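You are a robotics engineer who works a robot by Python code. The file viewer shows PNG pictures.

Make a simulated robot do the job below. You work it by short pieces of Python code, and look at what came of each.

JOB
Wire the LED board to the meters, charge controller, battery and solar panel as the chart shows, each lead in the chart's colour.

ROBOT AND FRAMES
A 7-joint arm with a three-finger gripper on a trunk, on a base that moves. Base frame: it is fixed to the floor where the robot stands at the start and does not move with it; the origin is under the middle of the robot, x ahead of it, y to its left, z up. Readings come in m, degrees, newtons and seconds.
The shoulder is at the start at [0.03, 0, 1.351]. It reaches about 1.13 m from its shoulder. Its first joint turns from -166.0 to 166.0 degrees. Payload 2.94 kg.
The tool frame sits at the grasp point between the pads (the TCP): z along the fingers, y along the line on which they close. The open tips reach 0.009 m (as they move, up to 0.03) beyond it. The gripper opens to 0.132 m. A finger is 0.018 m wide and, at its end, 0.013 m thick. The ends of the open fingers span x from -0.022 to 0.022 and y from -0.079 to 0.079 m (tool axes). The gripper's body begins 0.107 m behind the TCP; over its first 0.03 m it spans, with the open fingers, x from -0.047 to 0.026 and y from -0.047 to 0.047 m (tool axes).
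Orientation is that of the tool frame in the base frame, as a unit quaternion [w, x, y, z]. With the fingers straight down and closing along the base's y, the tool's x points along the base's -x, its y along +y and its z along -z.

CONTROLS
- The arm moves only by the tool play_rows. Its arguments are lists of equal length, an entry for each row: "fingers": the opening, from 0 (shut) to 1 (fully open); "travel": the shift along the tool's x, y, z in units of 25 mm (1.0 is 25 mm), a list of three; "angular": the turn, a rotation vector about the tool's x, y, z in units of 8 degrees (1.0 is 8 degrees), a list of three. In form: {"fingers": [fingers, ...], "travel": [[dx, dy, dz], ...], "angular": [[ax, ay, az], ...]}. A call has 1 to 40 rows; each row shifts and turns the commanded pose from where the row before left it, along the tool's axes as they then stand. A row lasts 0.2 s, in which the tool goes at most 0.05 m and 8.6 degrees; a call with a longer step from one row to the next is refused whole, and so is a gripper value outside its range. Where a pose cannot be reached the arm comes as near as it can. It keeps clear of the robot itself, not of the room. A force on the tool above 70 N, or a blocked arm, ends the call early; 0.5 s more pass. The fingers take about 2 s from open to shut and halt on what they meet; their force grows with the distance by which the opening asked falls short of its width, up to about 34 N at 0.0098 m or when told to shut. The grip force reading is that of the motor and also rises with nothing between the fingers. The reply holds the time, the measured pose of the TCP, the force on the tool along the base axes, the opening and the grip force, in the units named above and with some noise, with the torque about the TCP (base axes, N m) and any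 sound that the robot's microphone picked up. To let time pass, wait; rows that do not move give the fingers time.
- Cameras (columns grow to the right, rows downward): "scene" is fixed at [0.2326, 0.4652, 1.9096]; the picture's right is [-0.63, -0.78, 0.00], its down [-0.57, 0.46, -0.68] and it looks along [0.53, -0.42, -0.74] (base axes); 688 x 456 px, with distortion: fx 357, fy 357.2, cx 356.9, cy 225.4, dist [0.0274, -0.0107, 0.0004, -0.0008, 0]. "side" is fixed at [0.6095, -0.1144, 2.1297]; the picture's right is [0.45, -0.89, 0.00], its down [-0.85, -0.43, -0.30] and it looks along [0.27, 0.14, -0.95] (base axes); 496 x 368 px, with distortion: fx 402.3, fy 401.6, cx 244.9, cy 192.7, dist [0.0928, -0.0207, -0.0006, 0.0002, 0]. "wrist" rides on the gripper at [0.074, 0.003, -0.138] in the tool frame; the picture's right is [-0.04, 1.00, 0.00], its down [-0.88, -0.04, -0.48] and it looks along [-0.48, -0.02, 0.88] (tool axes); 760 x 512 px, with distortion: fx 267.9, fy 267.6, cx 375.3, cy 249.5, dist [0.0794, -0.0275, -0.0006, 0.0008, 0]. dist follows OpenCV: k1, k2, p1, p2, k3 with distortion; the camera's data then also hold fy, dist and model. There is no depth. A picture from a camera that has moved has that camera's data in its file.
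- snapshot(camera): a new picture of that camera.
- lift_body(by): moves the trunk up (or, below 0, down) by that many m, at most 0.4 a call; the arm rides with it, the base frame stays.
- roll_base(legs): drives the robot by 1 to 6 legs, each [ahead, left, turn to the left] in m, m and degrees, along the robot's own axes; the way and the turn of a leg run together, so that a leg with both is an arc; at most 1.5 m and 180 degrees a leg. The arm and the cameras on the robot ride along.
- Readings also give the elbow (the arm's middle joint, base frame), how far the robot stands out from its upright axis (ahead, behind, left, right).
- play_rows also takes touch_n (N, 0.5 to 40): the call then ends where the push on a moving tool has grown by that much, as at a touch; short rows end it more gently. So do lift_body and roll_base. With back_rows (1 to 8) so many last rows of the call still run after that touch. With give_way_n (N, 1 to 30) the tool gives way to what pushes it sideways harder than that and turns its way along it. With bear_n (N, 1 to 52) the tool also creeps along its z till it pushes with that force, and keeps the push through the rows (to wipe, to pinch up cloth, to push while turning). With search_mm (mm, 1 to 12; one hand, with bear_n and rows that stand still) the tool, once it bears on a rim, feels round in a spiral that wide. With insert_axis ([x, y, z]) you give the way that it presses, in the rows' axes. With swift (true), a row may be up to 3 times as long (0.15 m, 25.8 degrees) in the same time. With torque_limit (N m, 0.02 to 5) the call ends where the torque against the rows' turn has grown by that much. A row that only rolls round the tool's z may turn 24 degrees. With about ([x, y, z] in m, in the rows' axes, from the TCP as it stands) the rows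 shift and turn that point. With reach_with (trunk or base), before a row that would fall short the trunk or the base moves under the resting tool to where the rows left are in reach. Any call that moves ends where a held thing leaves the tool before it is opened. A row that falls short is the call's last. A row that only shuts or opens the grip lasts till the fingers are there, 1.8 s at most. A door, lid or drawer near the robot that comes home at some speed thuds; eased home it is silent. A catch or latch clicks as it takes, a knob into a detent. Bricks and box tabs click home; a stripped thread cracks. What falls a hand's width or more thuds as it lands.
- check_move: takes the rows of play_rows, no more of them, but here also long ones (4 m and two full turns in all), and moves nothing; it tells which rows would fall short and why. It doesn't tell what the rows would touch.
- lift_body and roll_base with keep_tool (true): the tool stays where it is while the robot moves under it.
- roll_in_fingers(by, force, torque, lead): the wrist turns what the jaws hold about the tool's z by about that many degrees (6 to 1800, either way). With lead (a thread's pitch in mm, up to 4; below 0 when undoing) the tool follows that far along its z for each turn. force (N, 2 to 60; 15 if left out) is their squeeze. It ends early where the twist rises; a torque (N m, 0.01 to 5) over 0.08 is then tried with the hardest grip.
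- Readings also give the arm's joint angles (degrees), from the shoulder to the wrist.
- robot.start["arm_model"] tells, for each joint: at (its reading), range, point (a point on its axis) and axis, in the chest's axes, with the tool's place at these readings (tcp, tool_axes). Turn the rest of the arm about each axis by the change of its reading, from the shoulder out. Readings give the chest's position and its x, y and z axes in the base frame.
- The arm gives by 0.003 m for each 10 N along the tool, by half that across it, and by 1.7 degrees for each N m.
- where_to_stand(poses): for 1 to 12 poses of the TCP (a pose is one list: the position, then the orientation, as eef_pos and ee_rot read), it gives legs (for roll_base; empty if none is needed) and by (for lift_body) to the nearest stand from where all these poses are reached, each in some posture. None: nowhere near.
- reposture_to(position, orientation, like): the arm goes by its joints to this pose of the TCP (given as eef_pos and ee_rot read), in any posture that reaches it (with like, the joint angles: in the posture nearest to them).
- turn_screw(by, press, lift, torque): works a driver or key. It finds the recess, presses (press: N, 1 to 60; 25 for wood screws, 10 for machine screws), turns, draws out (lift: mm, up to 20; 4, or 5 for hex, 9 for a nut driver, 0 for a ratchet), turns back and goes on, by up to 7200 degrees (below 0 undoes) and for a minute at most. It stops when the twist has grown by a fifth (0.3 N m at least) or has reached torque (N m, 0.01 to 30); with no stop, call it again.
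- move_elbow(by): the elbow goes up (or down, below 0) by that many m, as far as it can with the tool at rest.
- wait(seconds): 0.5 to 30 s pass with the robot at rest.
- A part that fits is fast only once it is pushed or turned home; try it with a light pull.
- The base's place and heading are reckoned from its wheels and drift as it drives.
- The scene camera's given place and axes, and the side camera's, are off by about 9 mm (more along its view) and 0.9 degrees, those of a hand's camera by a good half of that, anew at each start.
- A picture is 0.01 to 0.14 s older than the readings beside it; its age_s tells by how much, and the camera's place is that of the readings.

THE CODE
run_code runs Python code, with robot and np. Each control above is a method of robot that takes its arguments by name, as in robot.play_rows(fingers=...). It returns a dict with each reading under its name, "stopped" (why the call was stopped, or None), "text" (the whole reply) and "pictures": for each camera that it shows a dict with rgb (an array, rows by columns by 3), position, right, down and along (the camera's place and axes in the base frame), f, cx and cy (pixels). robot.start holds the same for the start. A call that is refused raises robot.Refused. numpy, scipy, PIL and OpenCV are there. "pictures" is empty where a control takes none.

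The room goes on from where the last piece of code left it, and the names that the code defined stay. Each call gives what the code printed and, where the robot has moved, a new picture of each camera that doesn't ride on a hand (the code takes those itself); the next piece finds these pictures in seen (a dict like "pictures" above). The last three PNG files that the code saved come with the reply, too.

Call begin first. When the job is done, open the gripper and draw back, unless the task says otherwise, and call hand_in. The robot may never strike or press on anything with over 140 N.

Request:
begin()

```text
The code runs in /workdir/runs/start0.
t: 0.0
eef_pos: [0.4298, -0.3173, 1.2824]
ee_rot: [-0.001, 0.0, 1.0, 0.0]
ft_force: [0.1, 0.1, -0.6]
wrist_torque: [-0.02, 0.01, -0.02]
finger_gap: 0.1321
grip_force: 0.0
joint angles: [38.7, 2.5, 23.5, 99.4, 0.1, 54.5, -38.7]
elbow: [0.1428, -0.0901, 1.7581]
trunk travel left (down, up): [-0.415, 0.125]
robot x, y, heading: [-0.0013, 0.0018, 0.0]
stands out: [0.495, 0.27, 0.272, 0.406]
chest position: [0.0041, -0.0007, 1.3511]
chest axes: [[1.0, 0.0, -0.0032], [0.0, 1.0, 0.0011], [0.0032, -0.0011, 1.0]]
at 0 s; pictures: scene, side
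```

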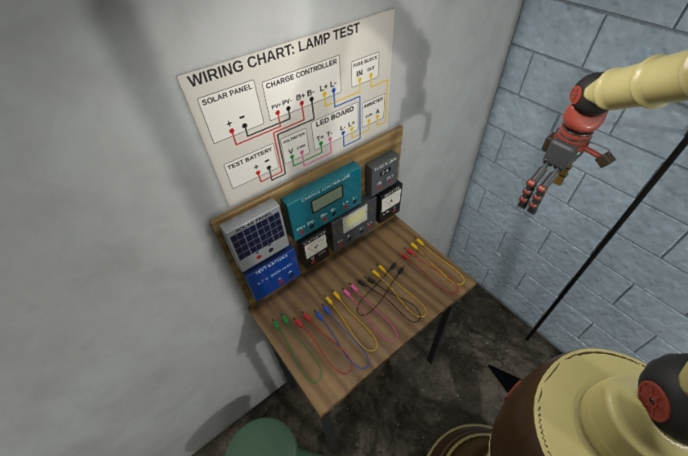

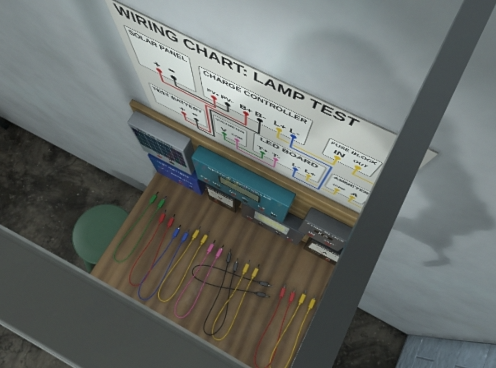

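```python
import pprint, cv2
from PIL import Image
s=robot.start
for k,v in s.items():
    if k!='pictures': print(k, v)
for c,p in s['pictures'].items():
    print(c,{k:v for k,v in p.items() if k!='rgb'})
def save(name,rgb,scale=1,box=None):
    im=Image.fromarray(np.asarray(rgb).astype(np.uint8))
    if box: im=im.crop(box)
    if scale!=1: im=im.resize((int(im.width*scale),int(im.height*scale)),Image.BICUBIC)
    im.save(name)
save('a.png',s['pictures']['scene']['rgb'],4,(160,0,480,240))
save('b.png',s['pictures']['scene']['rgb'],4,(200,140,490,420))
w=robot.snapshot(camera='wrist')
print(w.keys())
save('c.png',w['pictures']['wrist']['rgb'],1.5)
print({k:v for k,v in w['pictures']['wrist'].items() if k!='rgb'})
```

```text
stopped None
text t: 0.0
eef_pos: [0.4298, -0.3173, 1.2824]
ee_rot: [-0.001, 0.0, 1.0, 0.0]
ft_force: [0.1, 0.1, -0.6]
wrist_torque: [-0.02, 0.01, -0.02]
finger_gap: 0.1321
grip_force: 0.0
joint angles: [38.7, 2.5, 23.5, 99.4, 0.1, 54.5, -38.7]
elbow: [0.1428, -0.0901, 1.7581]
trunk travel left (down, up): [-0.415, 0.125]
robot x, y, heading: [-0.0013, 0.0018, 0.0]
stands out: [0.495, 0.27, 0.272, 0.406]
chest position: [0.0041, -0.0007, 1.3511]
chest axes: [[1.0, 0.0, -0.0032], [0.0, 1.0, 0.0011], [0.0032, -0.0011, 1.0]]
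t 0.0
eef_pos [0.4298, -0.3173, 1.2824]
ee_rot [-0.001, 0.0, 1.0, 0.0]
ft_force [0.1, 0.1, -0.6]
wrist_torque [-0.02, 0.01, -0.02]
finger_gap 0.1321
grip_force 0.0
joint angles [38.7, 2.5, 23.5, 99.4, 0.1, 54.5, -38.7]
elbow [0.1428, -0.0901, 1.7581]
trunk travel left (down, up) [-0.415, 0.125]
robot x, y, heading [-0.0013, 0.0018, 0.0]
stands out [0.495, 0.27, 0.272, 0.406]
chest position [0.0041, -0.0007, 1.3511]
chest axes [[1.0, 0.0, -0.0032], [0.0, 1.0, 0.0011], [0.0032, -0.0011, 1.0]]
arm_model {'at': [38.68, 2.45, 23.53, 99.37, 0.09, 54.55, -38.74], 'range': [[-164.0, 164.0], [-84.0, 118.0], [-26.0, 95.0], [2.0, 147.0], [-164.0, 164.0], [-115.0, 115.0], [-172.0, 172.0]], 'point': [[0.0263, 0.0013, -0.1768], [0.0257, 0.0016, 0.0012], [0.0325, -0.0042, 0.2246], [0.1375, -0.0885, 0.4078], [0.2405, -0.171, 0.3657], [0.4198, -0.3142, 0.204], [0.4202, -0.3143, 0.134]], 'axis': [[0.0032, -0.0011, -1.0], [0.625, 0.7806, 0.0011], [0.625, 0.7806, 0.0011], [0.625, 0.7806, 0.0011], [0.6386, -0.5104, -0.5759], [0.6256, 0.7801, 0.0023], [0.0054, -0.0013, -1.0]], 'slides': [False, False, False, False, False, False, False], 'tcp': [0.4212, -0.3146, -0.064], 'tool_axes': [[-1.0, -0.0002, -0.0054], [-0.0002, 1.0, -0.0013], [0.0054, -0.0013, -1.0]]}
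scene {'position': array([0.2326, 0.4652, 1.9096]), 'right': array([-0.6291, -0.7774,  0.    ]), 'down': array([-0.5731,  0.4638, -0.6756]), 'along': array([ 0.5252, -0.425 , -0.7372]), 'f': 357.0, 'cx': 356.9, 'cy': 225.4, 'fy': 357.2, 'dist': array([ 0.0274, -0.0107,  0.0004, -0.0008,  0.    ]), 'model': 'radial', 'age_s': 0.05}
wrist {'position': array([ 0.3554, -0.3138,  1.4202]), 'right': array([0.0429, 0.9991, 0.0014]), 'down': array([ 0.8794, -0.0384,  0.4746]), 'along': array([ 0.4743, -0.019 , -0.8802]), 'f': 267.9, 'cx': 375.3, 'cy': 249.5, 'fy': 267.6, 'dist': array([ 0.0794, -0.0275, -0.0006,  0.0008,  0.    ]), 'model': 'radial', 'age_s': 0.035}
side {'position': array([ 0.6095, -0.1144,  2.1297]), 'right': array([ 0.4548, -0.8906,  0.    ]), 'down': array([-0.8501, -0.4341, -0.2981]), 'along': array([ 0.2655,  0.1356, -0.9545]), 'f': 402.3, 'cx': 244.9, 'cy': 192.7, 'fy': 401.6, 'dist': array([ 0.0928, -0.0207, -0.0006,  0.0002,  0.    ]), 'model': 'radial', 'age_s': 0.021}
dict_keys(['stopped', 'text', 'taken', 'pictures'])
{'position': array([ 0.3554, -0.3138,  1.4202]), 'right': array([0.0429, 0.9991, 0.0014]), 'down': array([ 0.8794, -0.0384,  0.4746]), 'along': array([ 0.4743, -0.019 , -0.8802]), 'f': 267.9, 'cx': 375.3, 'cy': 249.5, 'fy': 267.6, 'dist': array([ 0.0794, -0.0275, -0.0006,  0.0008,  0.    ]), 'model': 'radial', 'age_s': 0.035}
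at 0 s; pictures: a.png, b.png, c.png
```

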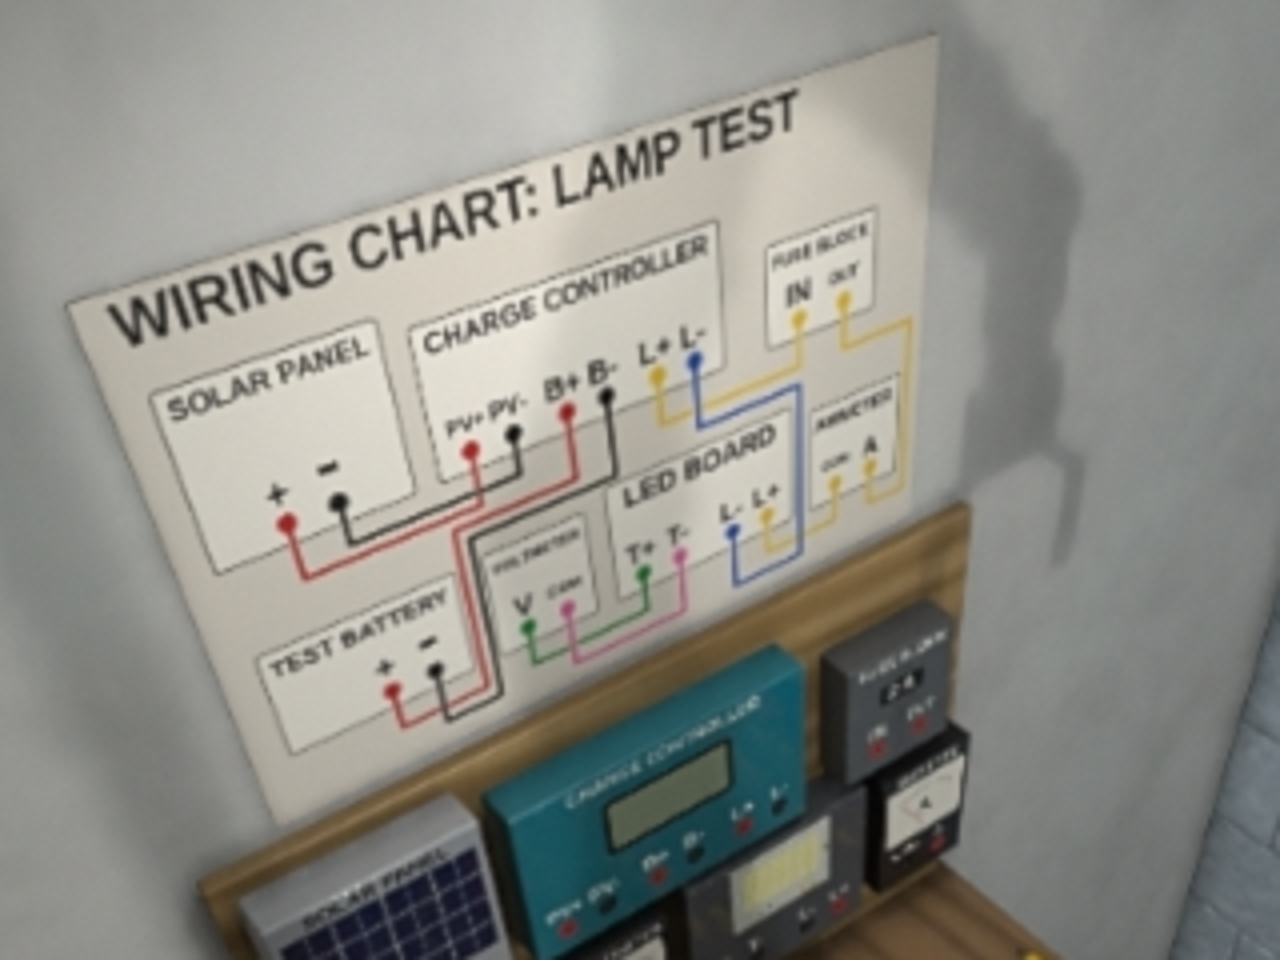

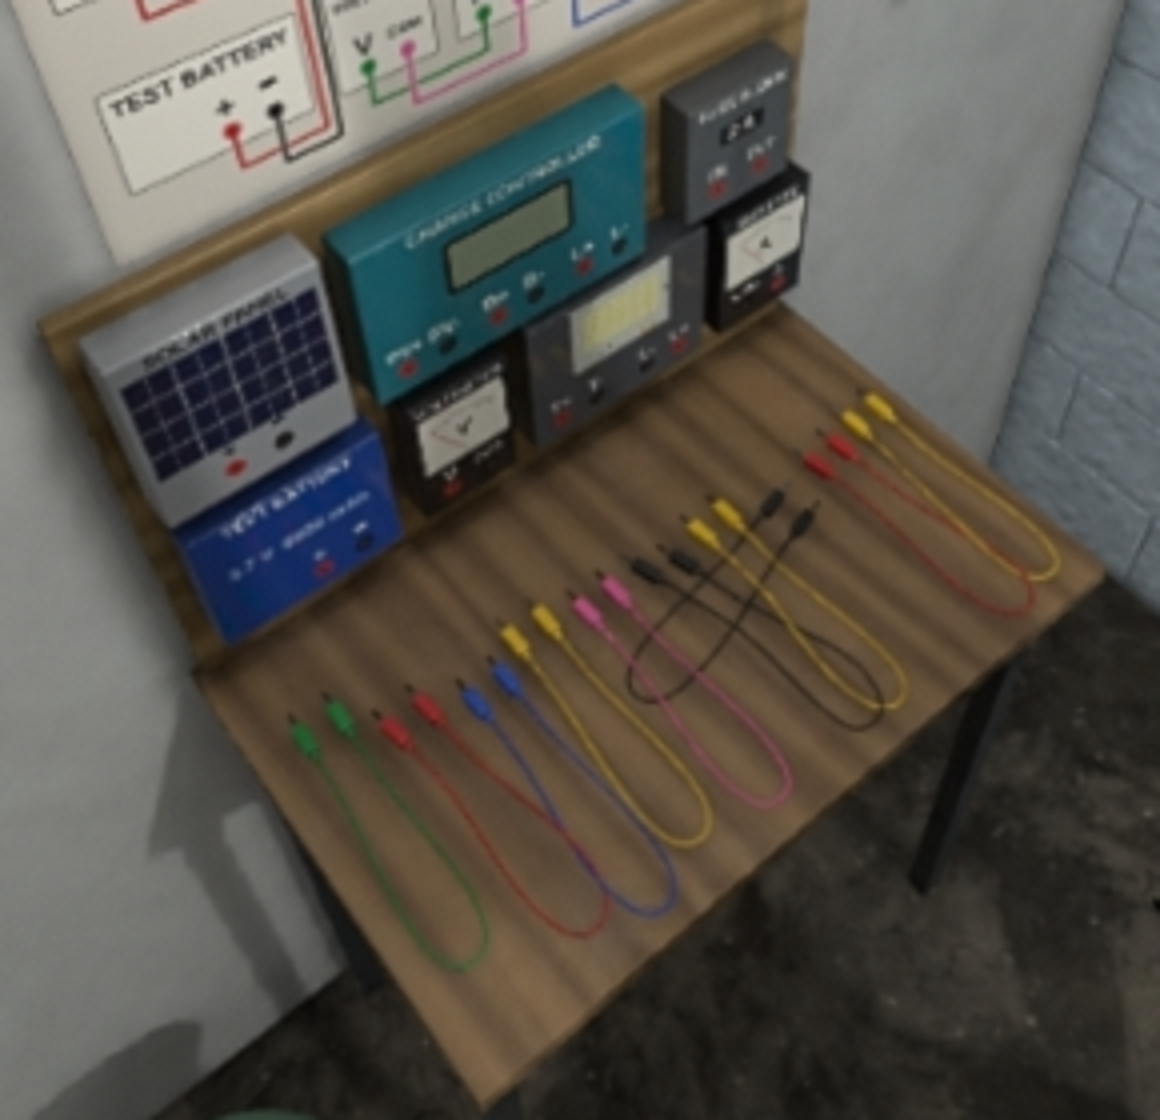

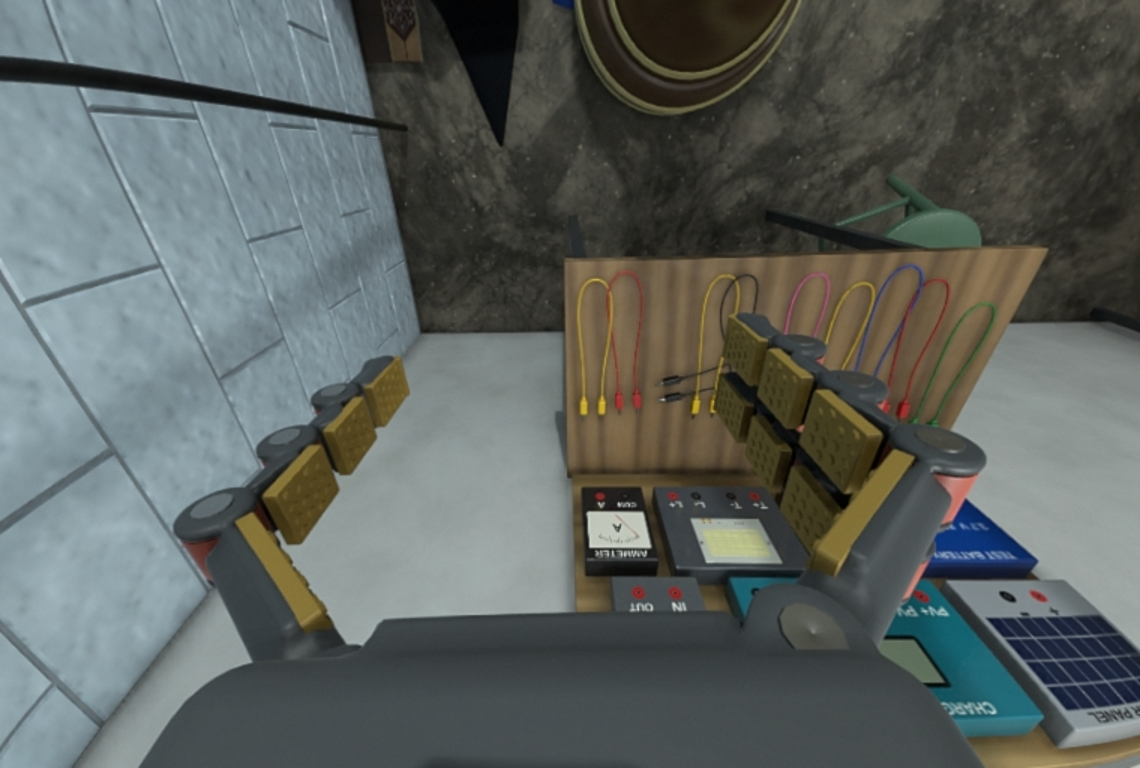

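```python
import time
from scipy.spatial.transform import Rotation as Rot
np.set_printoptions(precision=4,suppress=True,linewidth=160)
def Kof(p): return np.array([[p['f'],0,p['cx']],[0,p.get('fy',p['f']),p['cy']],[0,0,1.]])
def Rc(p):
    M=np.stack([p['right'],p['down'],p['along']],1).astype(float)
    u,_,vt=np.linalg.svd(M); return u@vt
def ray(p,uv):
    x=cv2.undistortPointsIter(np.array([[uv]],float),Kof(p),np.array(p['dist'],float),None,None,(3,50,1e-9))[0,0]
    d=Rc(p)@np.array([x[0],x[1],1.]); return np.array(p['position'],float),d/np.linalg.norm(d)
def proj(p,X):
    X=np.atleast_2d(X).astype(float); Xc=(X-p['position'])@Rc(p)
    uv,_=cv2.projectPoints(Xc,np.zeros(3),np.zeros(3),Kof(p),np.array(p['dist'],float)); return uv[:,0].squeeze()
def tri(obs):
    A=np.zeros((3,3));b=np.zeros(3);rs=[]
    for p,uv in obs:
        o,d=ray(p,uv);M=np.eye(3)-np.outer(d,d);A+=M;b+=M@o;rs.append((o,M))
    X=np.linalg.solve(A,b);return X,np.array([np.linalg.norm(M@(X-o)) for o,M in rs])
def onplane(p,uv,ax,val):
    o,d=ray(p,uv);return o+d*(val-o[ax])/d[ax]
sc=s['pictures']['scene'];sd=s['pictures']['side'];wr=w['pictures']['wrist']
def B(u,v): return (200+u/4-.375,140+v/4-.375)
def C(u,v): return (u/1.5,v/1.5)
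for n,a,b in [('table front right',B(1105,573),C(565,259)),('front left',B(485,1108),C(1047,247)),('back right',B(785,305),C(568,475)),('A',B(778,285),C(600,496)),('OUT',B(759,164),C(638,592)),('IN',B(717,188),C(676,592)),('sol+',B(235,467),C(1039,596)),('yel',B(880,407),C(584,406))]:
    print(n,tri([(sc,a),(wr,b)]))
save('a.png',sd['rgb'],3)
```

```text
table front right (array([ 0.5034, -0.3146,  0.8247]), array([0.0164, 0.0164]))
front left (array([0.5147, 0.3637, 0.8078]), array([0.0029, 0.0029]))
back right (array([ 0.9447, -0.3314,  0.7966]), array([0.0158, 0.0158]))
A (array([ 0.9059, -0.2738,  0.8946]), array([0.0151, 0.0151]))
OUT (array([ 0.913 , -0.2359,  1.067 ]), array([0.014, 0.014]))
IN (array([ 0.9102, -0.1838,  1.0696]), array([0.014, 0.014]))
sol+ (array([0.9088, 0.2875, 1.0714]), array([0.0059, 0.0059]))
yel (array([ 0.7666, -0.2947,  0.8178]), array([0.0178, 0.0178]))
at 0 s; pictures: a.png
```

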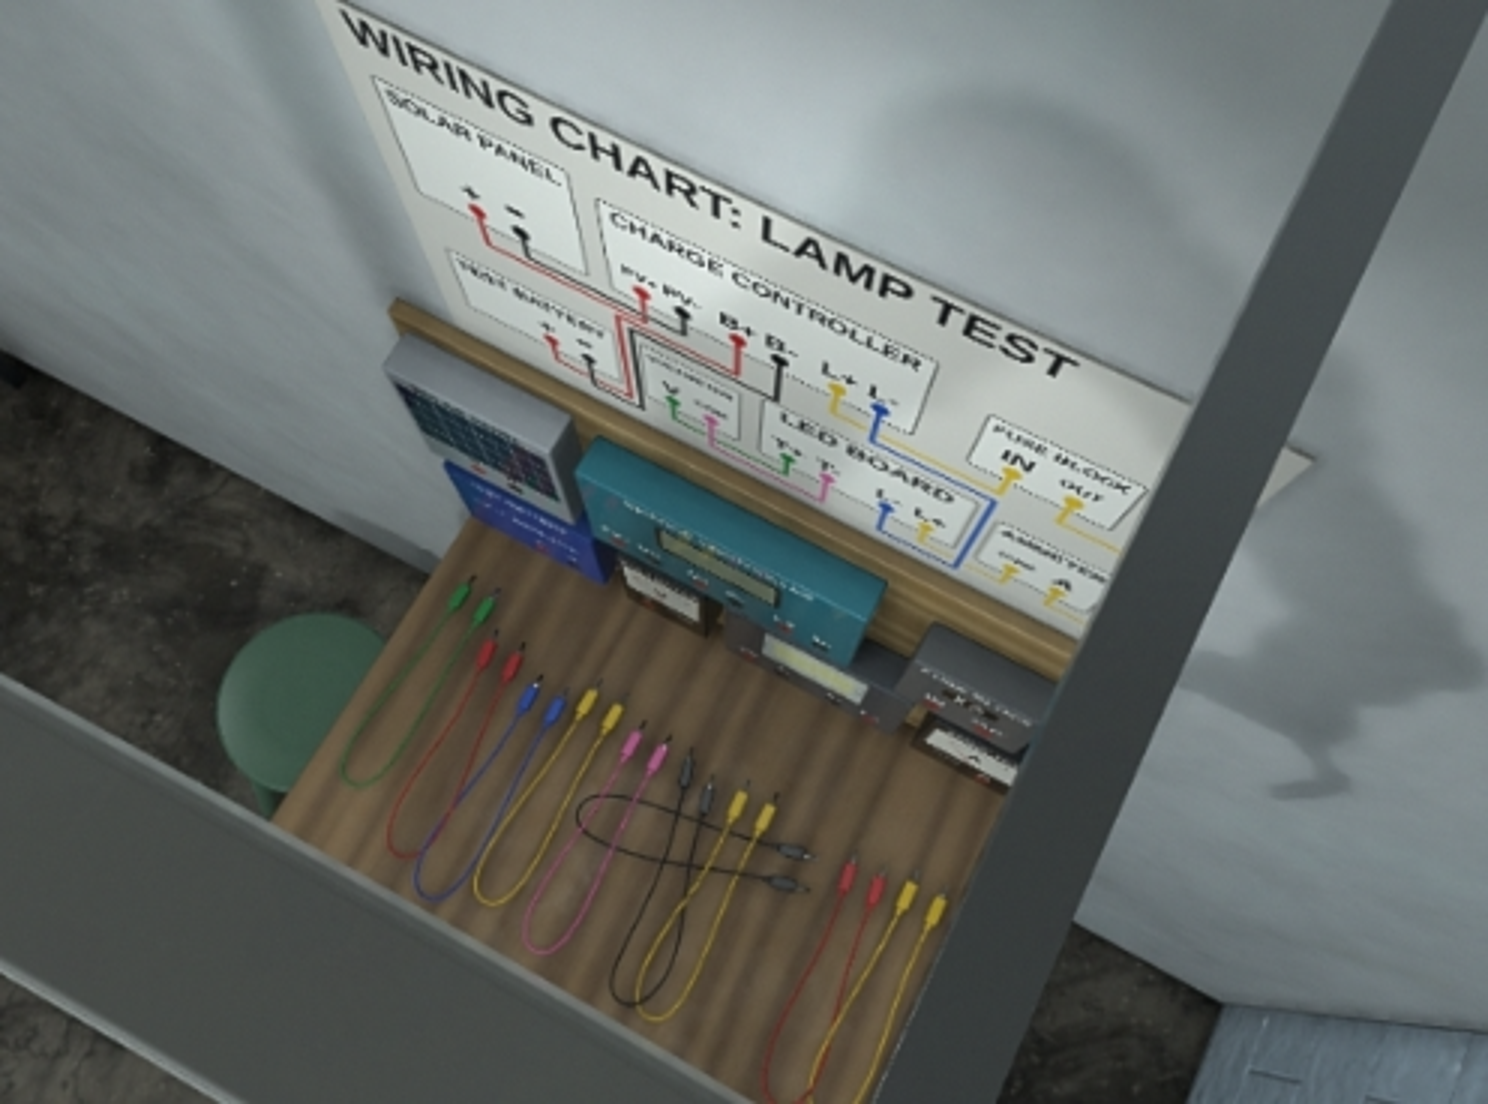

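```python
import pickle, os
def q2R(q): return Rot.from_quat([q[1],q[2],q[3],q[0]]).as_matrix()
def R2q(R):
    x=Rot.from_matrix(R).as_quat(); return [float(x[3]),float(x[0]),float(x[1]),float(x[2])]
R0=np.diag([-1.,1,-1])
def ori(tilt=0,yaw=0,roll=0):
    # tilt>0: fingers point forward; yaw about base z; roll about the (yawed) forward axis
    return Rot.from_euler('z',yaw,degrees=True).as_matrix()@Rot.from_euler('x',roll,degrees=True).as_matrix()@Rot.from_euler('y',-tilt,degrees=True).as_matrix()@R0
ST={'r':s,'f':1.0}
def upd(r):
    ST['r']=r
    if r.get('stopped'): print('STOPPED:',r['stopped'])
    return r
def P(): return np.array(ST['r']['eef_pos'],float)
def RR(): return q2R(ST['r']['ee_rot'])
def stat(r=None):
    r=r or ST['r']; R=q2R(r['ee_rot'])
    e=Rot.from_matrix(R@R0.T).as_euler('ZXY',degrees=True)
    print('t',r['t'],'p',r['eef_pos'],'yaw/roll/tilt',np.round([e[0],e[1],-e[2]],1),'F',r['ft_force'],'T',r['wrist_torque'],'gap',r['finger_gap'],'gf',r['grip_force'],'q',r['joint angles'])
def mkrows(p0,Ra,way,f,step=0.03,astep=6):
    tr=[];an=[];p=np.array(p0,float);R=Ra.copy()
    for p1,R1 in way:
        p1=np.array(p1,float); R1=R if R1 is None else R1
        rv=Rot.from_matrix(R.T@R1).as_rotvec()
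        n=int(max(1,np.ceil(np.linalg.norm(p1-p)/step),np.ceil(np.degrees(np.linalg.norm(rv))/astep)))
        d=(p1-p)/n; dR=Rot.from_rotvec(rv/n).as_matrix()
        for i in range(n):
            tr.append((R.T@d/0.025).tolist()); an.append((np.degrees(rv/n)/8).tolist()); R=R@dR
        p=p1
    return dict(fingers=[float(f)]*len(tr),travel=tr,angular=an)
def go(p,R=None,f=None,step=0.03,astep=6,via=[],**kw):
    if f is not None: ST['f']=f
    rows=mkrows(P(),RR(),list(via)+[(p,R)],ST['f'],step,astep)
    n=len(rows['travel'])
    for i in range(0,n,40):
        r=upd(robot.play_rows(**{k:v[i:i+40] for k,v in rows.items()},**kw))
        if r.get('stopped'): break
    return r
def hold(n=3,f=None,**kw):
    if f is not None: ST['f']=f
    return upd(robot.play_rows(fingers=[float(ST['f'])]*n,travel=[[0,0,0]]*n,angular=[[0,0,0]]*n,**kw))
def chk(p,R):
    return robot.check_move(**mkrows(P(),RR(),[(p,R)],ST['f'],0.1,20))['text']
PICS={}
def snap(name=None,cam='wrist'):
    r=robot.snapshot(camera=cam); p=dict(r['pictures'][cam]); p['P']=P();p['R']=RR()
    if name: PICS[name]=p
    return p
r=upd(robot.roll_base(legs=[[0.12,0,0]])); print(r['text'])
print(chk([0.68,0,1.1],ori(25)))
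```

```text
t: 2.1
eef_pos: [0.5487, -0.3199, 1.2825]
ee_rot: [-0.002, 0.001, 1.0, 0.0]
ft_force: [-0.4, -0.6, -0.1]
wrist_torque: [0.01, 0.03, -0.03]
finger_gap: 0.1321
grip_force: 0.0
joint angles: [38.6, 2.6, 23.5, 99.2, 0.1, 54.7, -38.7]
elbow: [0.2635, -0.0921, 1.7561]
trunk travel left (down, up): [-0.415, 0.125]
robot x, y, heading: [0.1188, -0.0019, -0.3]
stands out: [0.497, 0.287, 0.272, 0.406]
chest position: [0.1237, -0.0033, 1.3506]
chest axes: [[1.0, -0.0026, -0.004], [0.0026, 1.0, 0.0013], [0.004, -0.0013, 1.0]]
every row is in reach
at 2 s; pictures: scene, side
```

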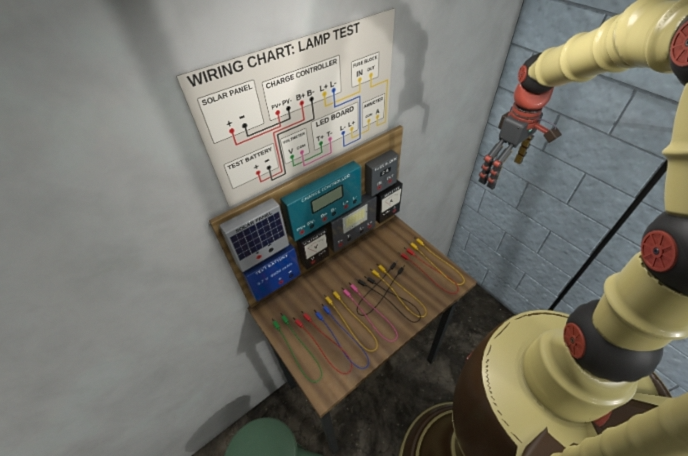

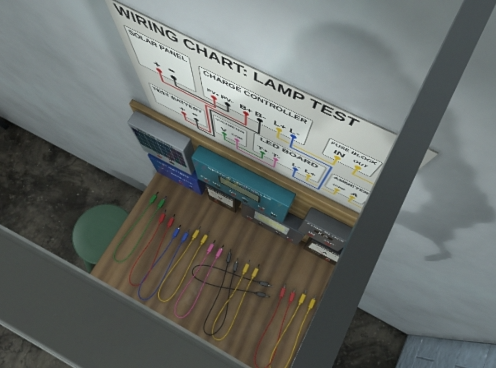

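```python
def show(name,p,scale=2,box=None):
    # wrist picture turned by 180 deg so that up is up
    save(name,p['rgb'][::-1,::-1],scale,box)
print(chk([0.78,0.0,1.58],ori(90)))
r=go([0.78,0.0,1.58],ori(90)); stat()
p=snap('chart'); show('a.png',p,2)
```

```text
would fall short: row 5 (row 5: joint 3, 5 at its end (1 is at the shoulder); short by 0.012 m and 2.0 degrees; another posture of the arm reaches the last pose; with reach_with the robot looks for a place from which the rows are in reach)
t 6.8 p [0.7711, -0.0059, 1.5774] yaw/roll/tilt [ 0.5  0.  87.9] F [-0.2, 0.6, -0.3] T [0.01, -0.01, -0.01] gap 0.1321 gf 0.1 q [1.3, -67.5, 96.2, 70.7, 164.4, 7.7, -164.6]
at 7 s; pictures: scene, side, a.png
```

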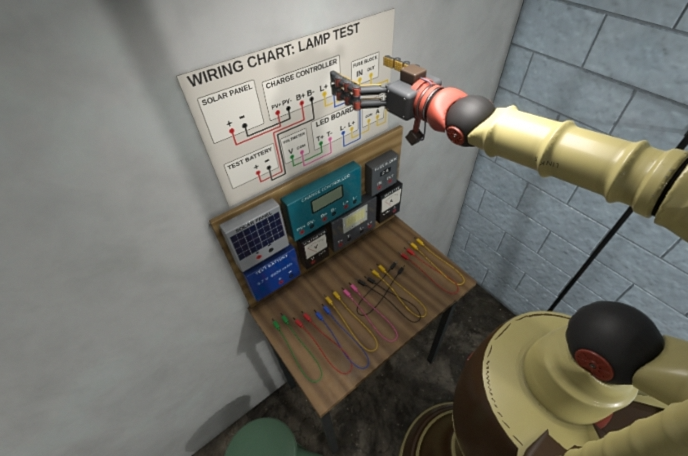

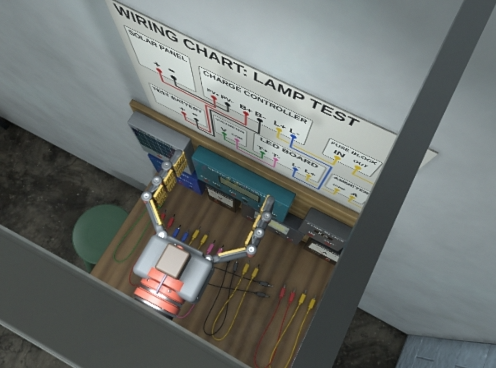

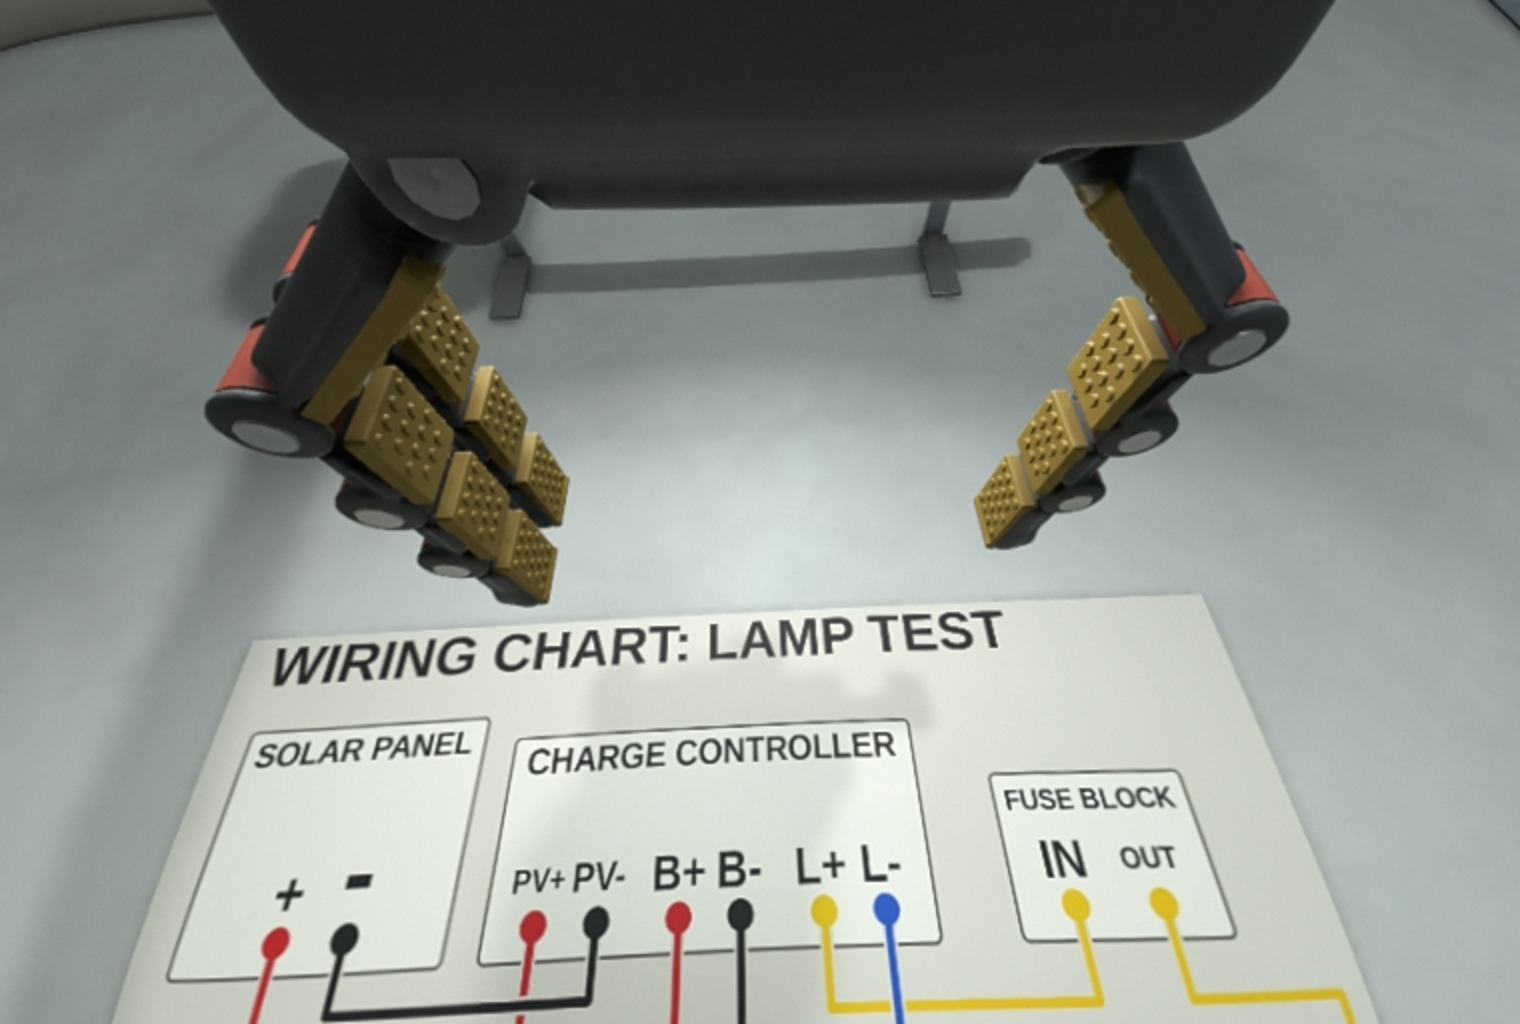

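```python
r=upd(robot.reposture_to(position=[0.72,0.0,1.36],orientation=R2q(ori(62)),like=[0,0,40,80,0,10,0])); stat()
p=snap('chart2'); show('a.png',p,2)
```

```text
t 11.5 p [0.7224, 0.0019, 1.3569] yaw/roll/tilt [-0.1 -0.4 61.8] F [0.2, -0.2, -0.7] T [-0.04, 0.02, -0.03] gap 0.1321 gf 0.0 q [-0.5, -64.5, 95.7, 86.7, 85.6, -0.6, -85.5]
at 11 s; pictures: scene, side, a.png
```

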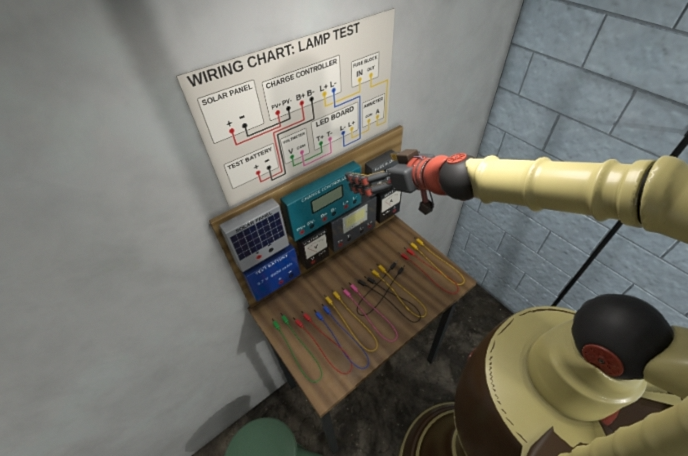

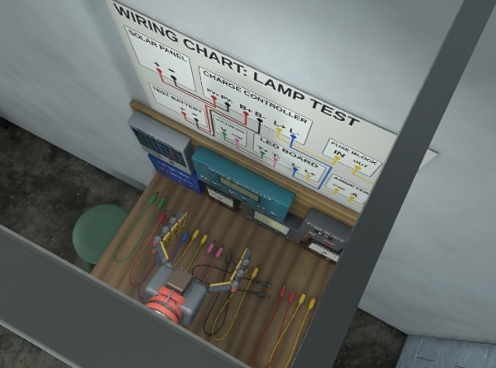

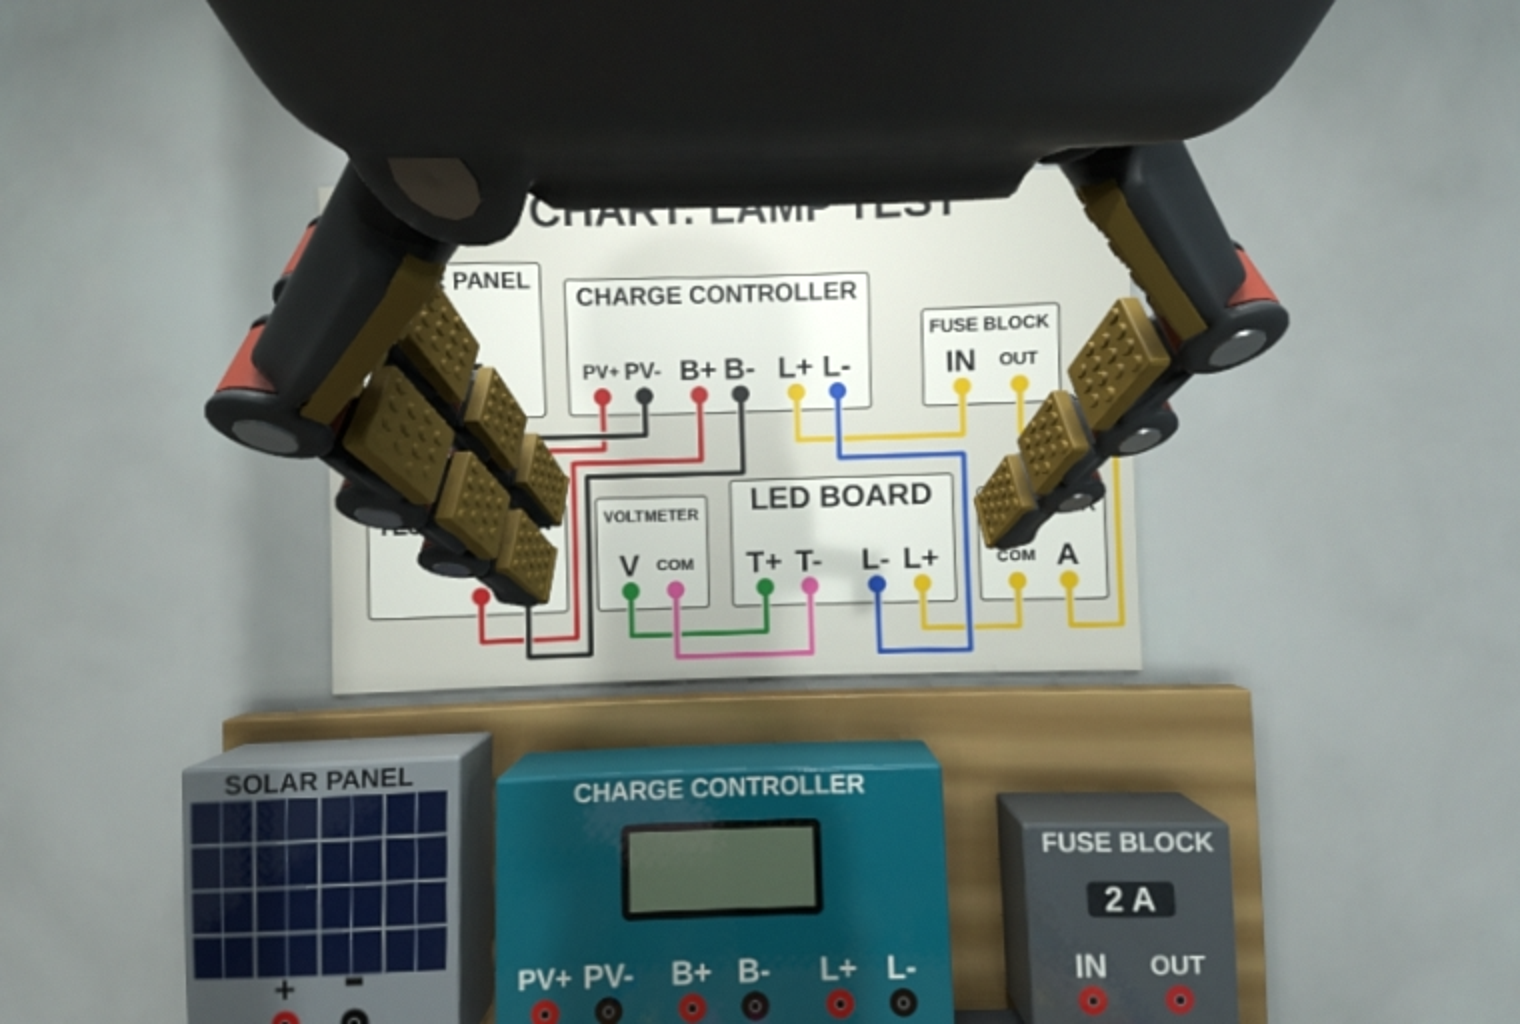

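```python
r=upd(robot.reposture_to(position=[0.74,0.0,1.08],orientation=R2q(ori(25)),like=[0,10,35,80,0,30,0])); stat()
p=snap('v0'); show('a.png',p,2)
print(r['text'])
```

```text
t 16.8 p [0.7389, 0.0003, 1.0793] yaw/roll/tilt [-0.1 -0.1 25.1] F [-0.2, -0.9, -0.2] T [0.01, 0.02, -0.02] gap 0.1321 gf 0.1 q [-0.1, 12.4, 44.4, 97.9, 79.1, -0.1, -79.2]
t: 16.8
eef_pos: [0.7389, 0.0003, 1.0793]
ee_rot: [0.217, 0.001, 0.976, -0.001]
ft_force: [-0.2, -0.9, -0.2]
wrist_torque: [0.01, 0.02, -0.02]
finger_gap: 0.1321
grip_force: 0.1
joint angles: [-0.1, 12.4, 44.4, 97.9, 79.1, -0.1, -79.2]
elbow: [0.407, -0.0007, 1.681]
trunk travel left (down, up): [-0.44, 0.1]
robot x, y, heading: [0.1187, -0.0019, -0.3]
stands out: [0.644, 0.287, 0.276, 0.27]
chest position: [0.1244, 0.0021, 1.3743]
chest axes: [[1.0, -0.0026, -0.0044], [0.0026, 1.0, -0.0009], [0.0044, 0.0009, 1.0]]
at 17 s; pictures: scene, side, a.png
```

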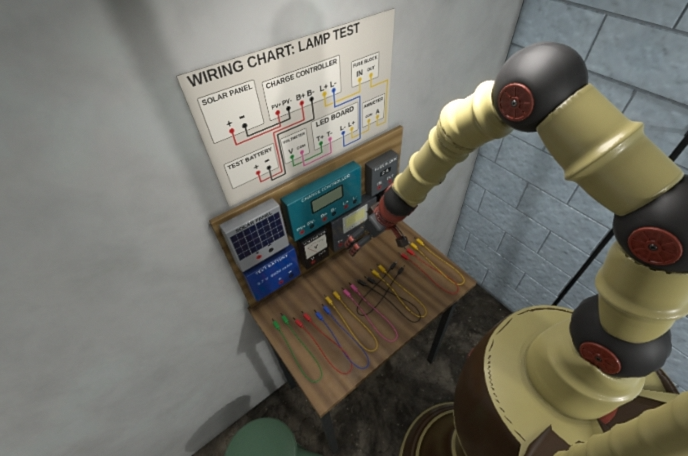

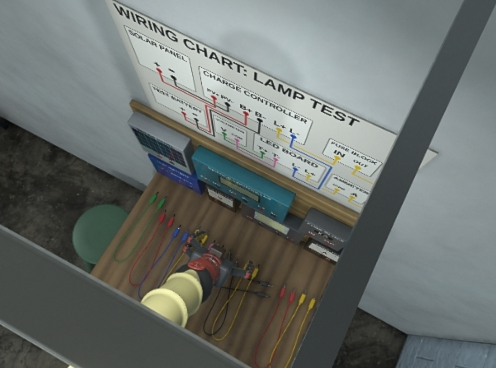

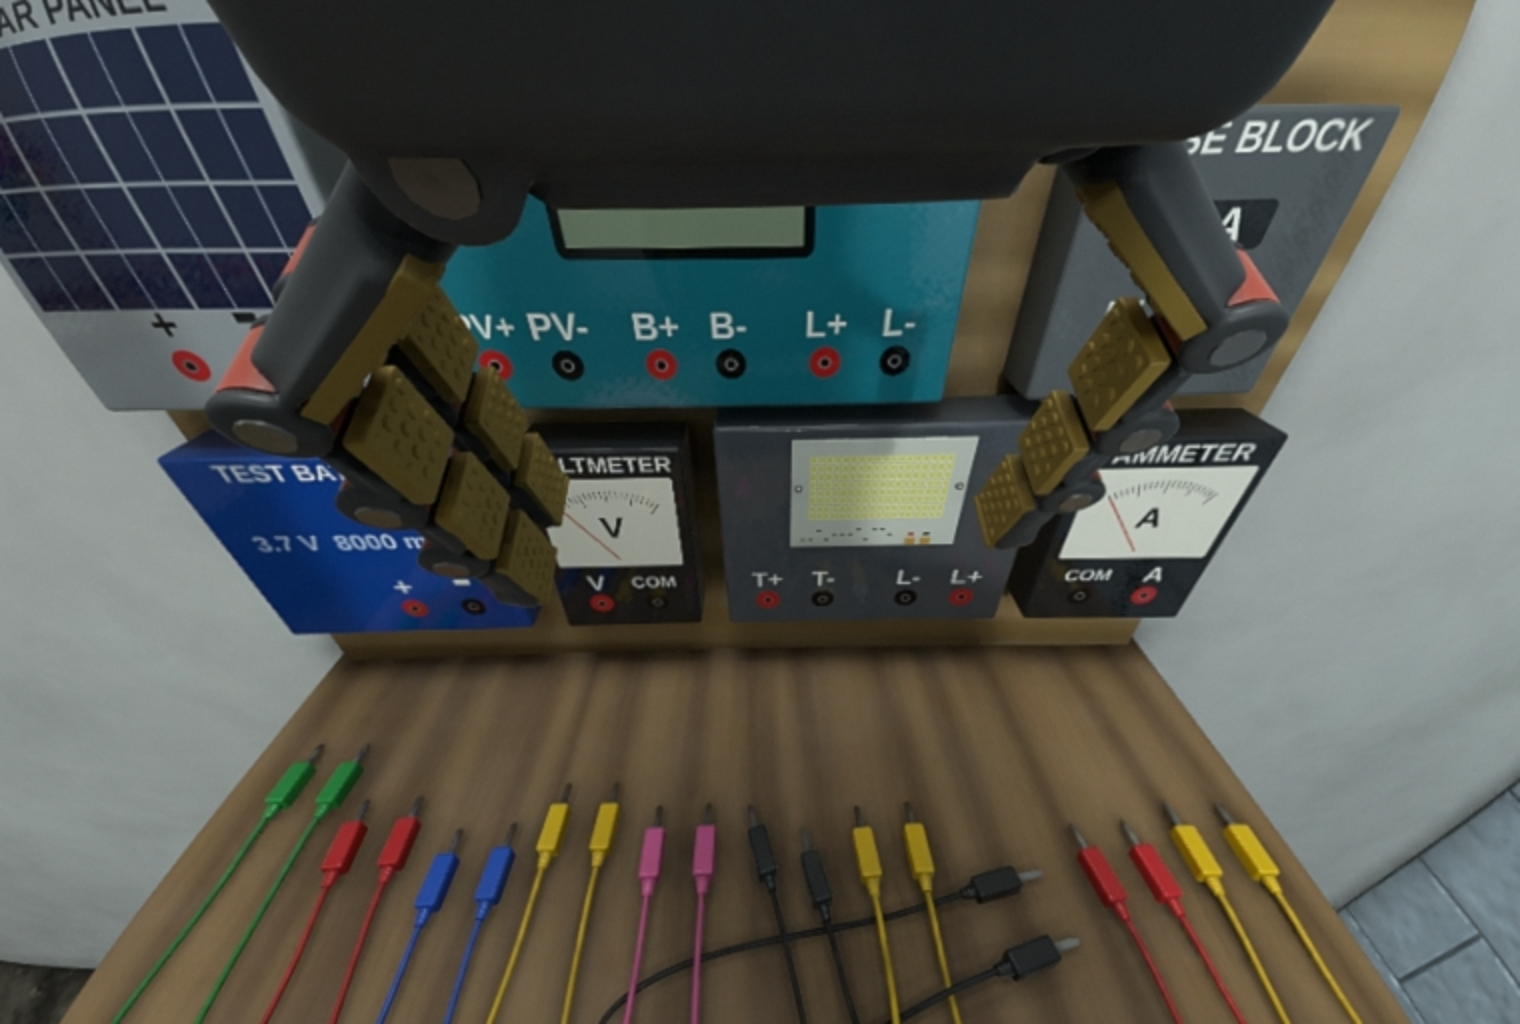

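```python
r=upd(robot.lift_body(by=-0.25,keep_tool=True)); print(r['text'])
```

```text
t: 18.7
eef_pos: [0.7402, 0.0004, 1.0822]
ee_rot: [0.216, 0.0, 0.976, -0.002]
ft_force: [-0.5, -2.1, -0.5]
wrist_torque: [0.0, -0.02, 0.0]
finger_gap: 0.1321
grip_force: 0.1
joint angles: [-0.2, 12.8, 43.5, 98.4, 79.1, -0.1, -79.1]
elbow: [0.4053, -0.001, 1.6827]
out of reach, approached as far as the arm can: row 1
trunk travel left (down, up): [-0.44, 0.1]
robot x, y, heading: [0.1187, -0.0019, -0.3]
stands out: [0.645, 0.287, 0.276, 0.27]
chest position: [0.1246, 0.0021, 1.3743]
chest axes: [[1.0, -0.0026, -0.0045], [0.0026, 1.0, -0.001], [0.0045, 0.001, 1.0]]
at 19 s; pictures: scene, side
```

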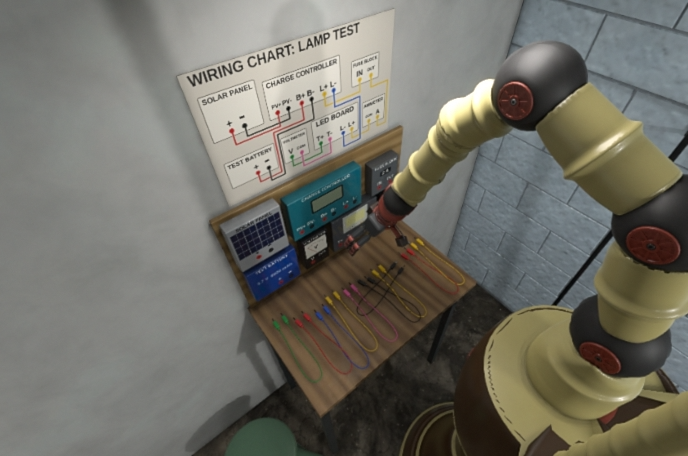

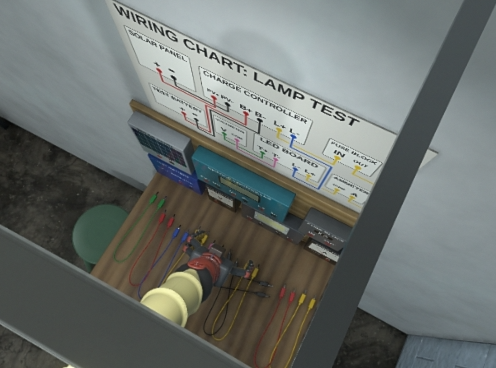

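```python
from scipy.optimize import least_squares
AM=s['arm_model']
def fk(q,chest,cax=np.eye(3),pts=False):
    R=np.eye(3);t=np.zeros(3);J=[]
    for i in range(7):
        a=np.array(AM['axis'][i]);a/=np.linalg.norm(a);c=np.array(AM['point'][i])
        J.append(chest+cax@(R@c+t))
        Ri=Rot.from_rotvec(a*np.radians(q[i]-AM['at'][i])).as_matrix()
        t=t+R@(c-Ri@c);R=R@Ri
    p=chest+cax@(R@np.array(AM['tcp'])+t);Rt=cax@R@np.array(AM['tool_axes']).T
    return (p,Rt,np.array(J)) if pts else (p,Rt)
r=ST['r'];print(fk(r['joint angles'],np.array(r['chest position']),np.array(r['chest axes']).T,True))
lo,hi=np.array(AM['range']).T
def ik(p,R,chest,q0=[0,10,35,80,0,40,0]):
    def res(q):
        a,b=fk(q,chest);return np.r_[(a-p)*1000,Rot.from_matrix(R.T@b).as_rotvec()*300,0.003*(q-q0)]
    o=least_squares(res,np.array(q0,float),bounds=(lo,hi));return np.round(o.x),round(np.linalg.norm(o.fun[:6]),1)
for cz in (1.35,1.2,1.08):
    print(cz)
    for p,t in [((0.87,0,0.91),15),((0.87,0.28,0.91),15),((0.87,0.28,1.09),15),((0.75,0,0.83),15),((0.6,0,0.83),15),((0.7,0,1.0),25),((0.7,0,1.15),0)]:
        print(p,t,ik(np.array(p),ori(t),np.array([0.124,0,cz])))
```

```text
(array([0.7372, 0.003 , 1.0844]), array([[-0.9045, -0.0003,  0.4266],
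       [-0.0018,  1.    , -0.0032],
       [-0.4266, -0.0037, -0.9045]]), array([[0.1501, 0.0032, 1.1974],
       [0.1503, 0.0036, 1.3754],
       [0.2002, 0.0041, 1.5933],
       [0.4093, 0.0045, 1.6826],
       [0.5032, 0.0043, 1.5807],
       [0.6229, 0.0039, 1.3268],
       [0.6528, 0.0036, 1.2635]]))
1.35
(0.87, 0, 0.91) 15 (array([ 0., 45., 39., 61.,  0., 19., -0.]), np.float64(0.0))
(0.87, 0.28, 0.91) 15 (array([-23.,  54.,  34.,  51., -12.,  28.,  33.]), np.float64(0.0))
(0.87, 0.28, 1.09) 15 (array([-23.,  37.,  32.,  59.,  -9.,  38.,  30.]), np.float64(0.0))
(0.75, 0, 0.83) 15 (array([ 0., 40., 52., 70.,  2.,  3., -2.]), np.float64(0.0))
(0.6, 0, 0.83) 15 (array([  0.,  26.,  67.,  84.,  -0., -12.,   0.]), np.float64(0.0))
(0.7, 0, 1.0) 25 (array([ 0., 10., 58., 93., -1., -5.,  1.]), np.float64(0.0))
(0.7, 0, 1.15) 0 (array([ 0., 10., 39., 87.,  0., 44., -0.]), np.float64(0.0))
1.2
(0.87, 0, 0.91) 15 (array([ 0., 31., 38., 68.,  0., 29., -0.]), np.float64(0.0))
(0.87, 0.28, 0.91) 15 (array([-23.,  39.,  33.,  59., -10.,  36.,  30.]), np.float64(0.0))
(0.87, 0.28, 1.09) 15 (array([-23.,  29.,  26.,  60.,  -7.,  51.,  27.]), np.float64(0.0))
(0.75, 0, 0.83) 15 (array([ 0., 22., 50., 81.,  0., 12., -1.]), np.float64(0.0))
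(0.6, 0, 0.83) 15 (array([  0.,   7.,  58., 102.,  -3.,  -2.,   3.]), np.float64(0.0))
(0.7, 0, 1.0) 25 (array([  0.,  -5.,  49., 101.,   1.,  10.,  -1.]), np.float64(0.0))
(0.7, 0, 1.15) 0 (array([ 0.,  3., 31., 85.,  0., 60., -0.]), np.float64(0.0))
1.08
(0.87, 0, 0.91) 15 (array([ 0., 22., 34., 70.,  0., 39., -0.]), np.float64(0.0))
(0.87, 0.28, 0.91) 15 (array([-23.,  32.,  29.,  60.,  -8.,  46.,  28.]), np.float64(0.0))
(0.87, 0.28, 1.09) 15 (array([-23.,  28.,  20.,  55.,  -6.,  63.,  25.]), np.float64(0.0))
(0.75, 0, 0.83) 15 (array([ 0., 11., 45., 87.,  0., 22., -0.]), np.float64(0.0))
(0.6, 0, 0.83) 15 (array([  0.,  -7.,  51., 109.,   1.,  12.,  -1.]), np.float64(0.0))
(0.7, 0, 1.0) 25 (array([  0., -12.,  40., 102.,   0.,  25.,  -0.]), np.float64(0.0))
(0.7, 0, 1.15) 0 (array([ 0.,  2., 25., 79.,  0., 75., -0.]), np.float64(0.0))
at 19 s; pictures: none, as the robot has not moved
```

```python
r=upd(robot.reposture_to(position=[0.68,0.0,1.38],orientation=R2q(ori(15)),like=[0,0,25,80,0,60,0])); stat()
r=upd(robot.lift_body(by=-0.33)); print(r['text'])
```

```text
t 21.4 p [0.6798, -0.0002, 1.3801] yaw/roll/tilt [-0.1  0.2 14.9] F [0.9, 0.0, -0.1] T [0.01, -0.02, -0.02] gap 0.1321 gf 0.0 q [0.1, -6.9, 21.3, 102.2, 0.5, 48.2, -0.4]
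t: 26.1
eef_pos: [0.681, 0.0009, 1.0496]
ee_rot: [0.128, 0.001, 0.992, -0.001]
ft_force: [0.3, -0.5, 0.0]
wrist_torque: [-0.02, 0.01, -0.02]
finger_gap: 0.1321
grip_force: 0.1
joint angles: [-0.1, -6.9, 22.1, 101.5, 0.0, 48.3, 0.1]
elbow: [0.2191, -0.0021, 1.4604]
trunk travel left (down, up): [-0.094, 0.446]
robot x, y, heading: [0.1187, -0.0019, -0.3]
stands out: [0.585, 0.287, 0.276, 0.27]
chest position: [0.1219, 0.0006, 1.0319]
chest axes: [[1.0, -0.0026, -0.0034], [0.0026, 1.0, -0.001], [0.0034, 0.001, 1.0]]
at 26 s; pictures: scene, side
```

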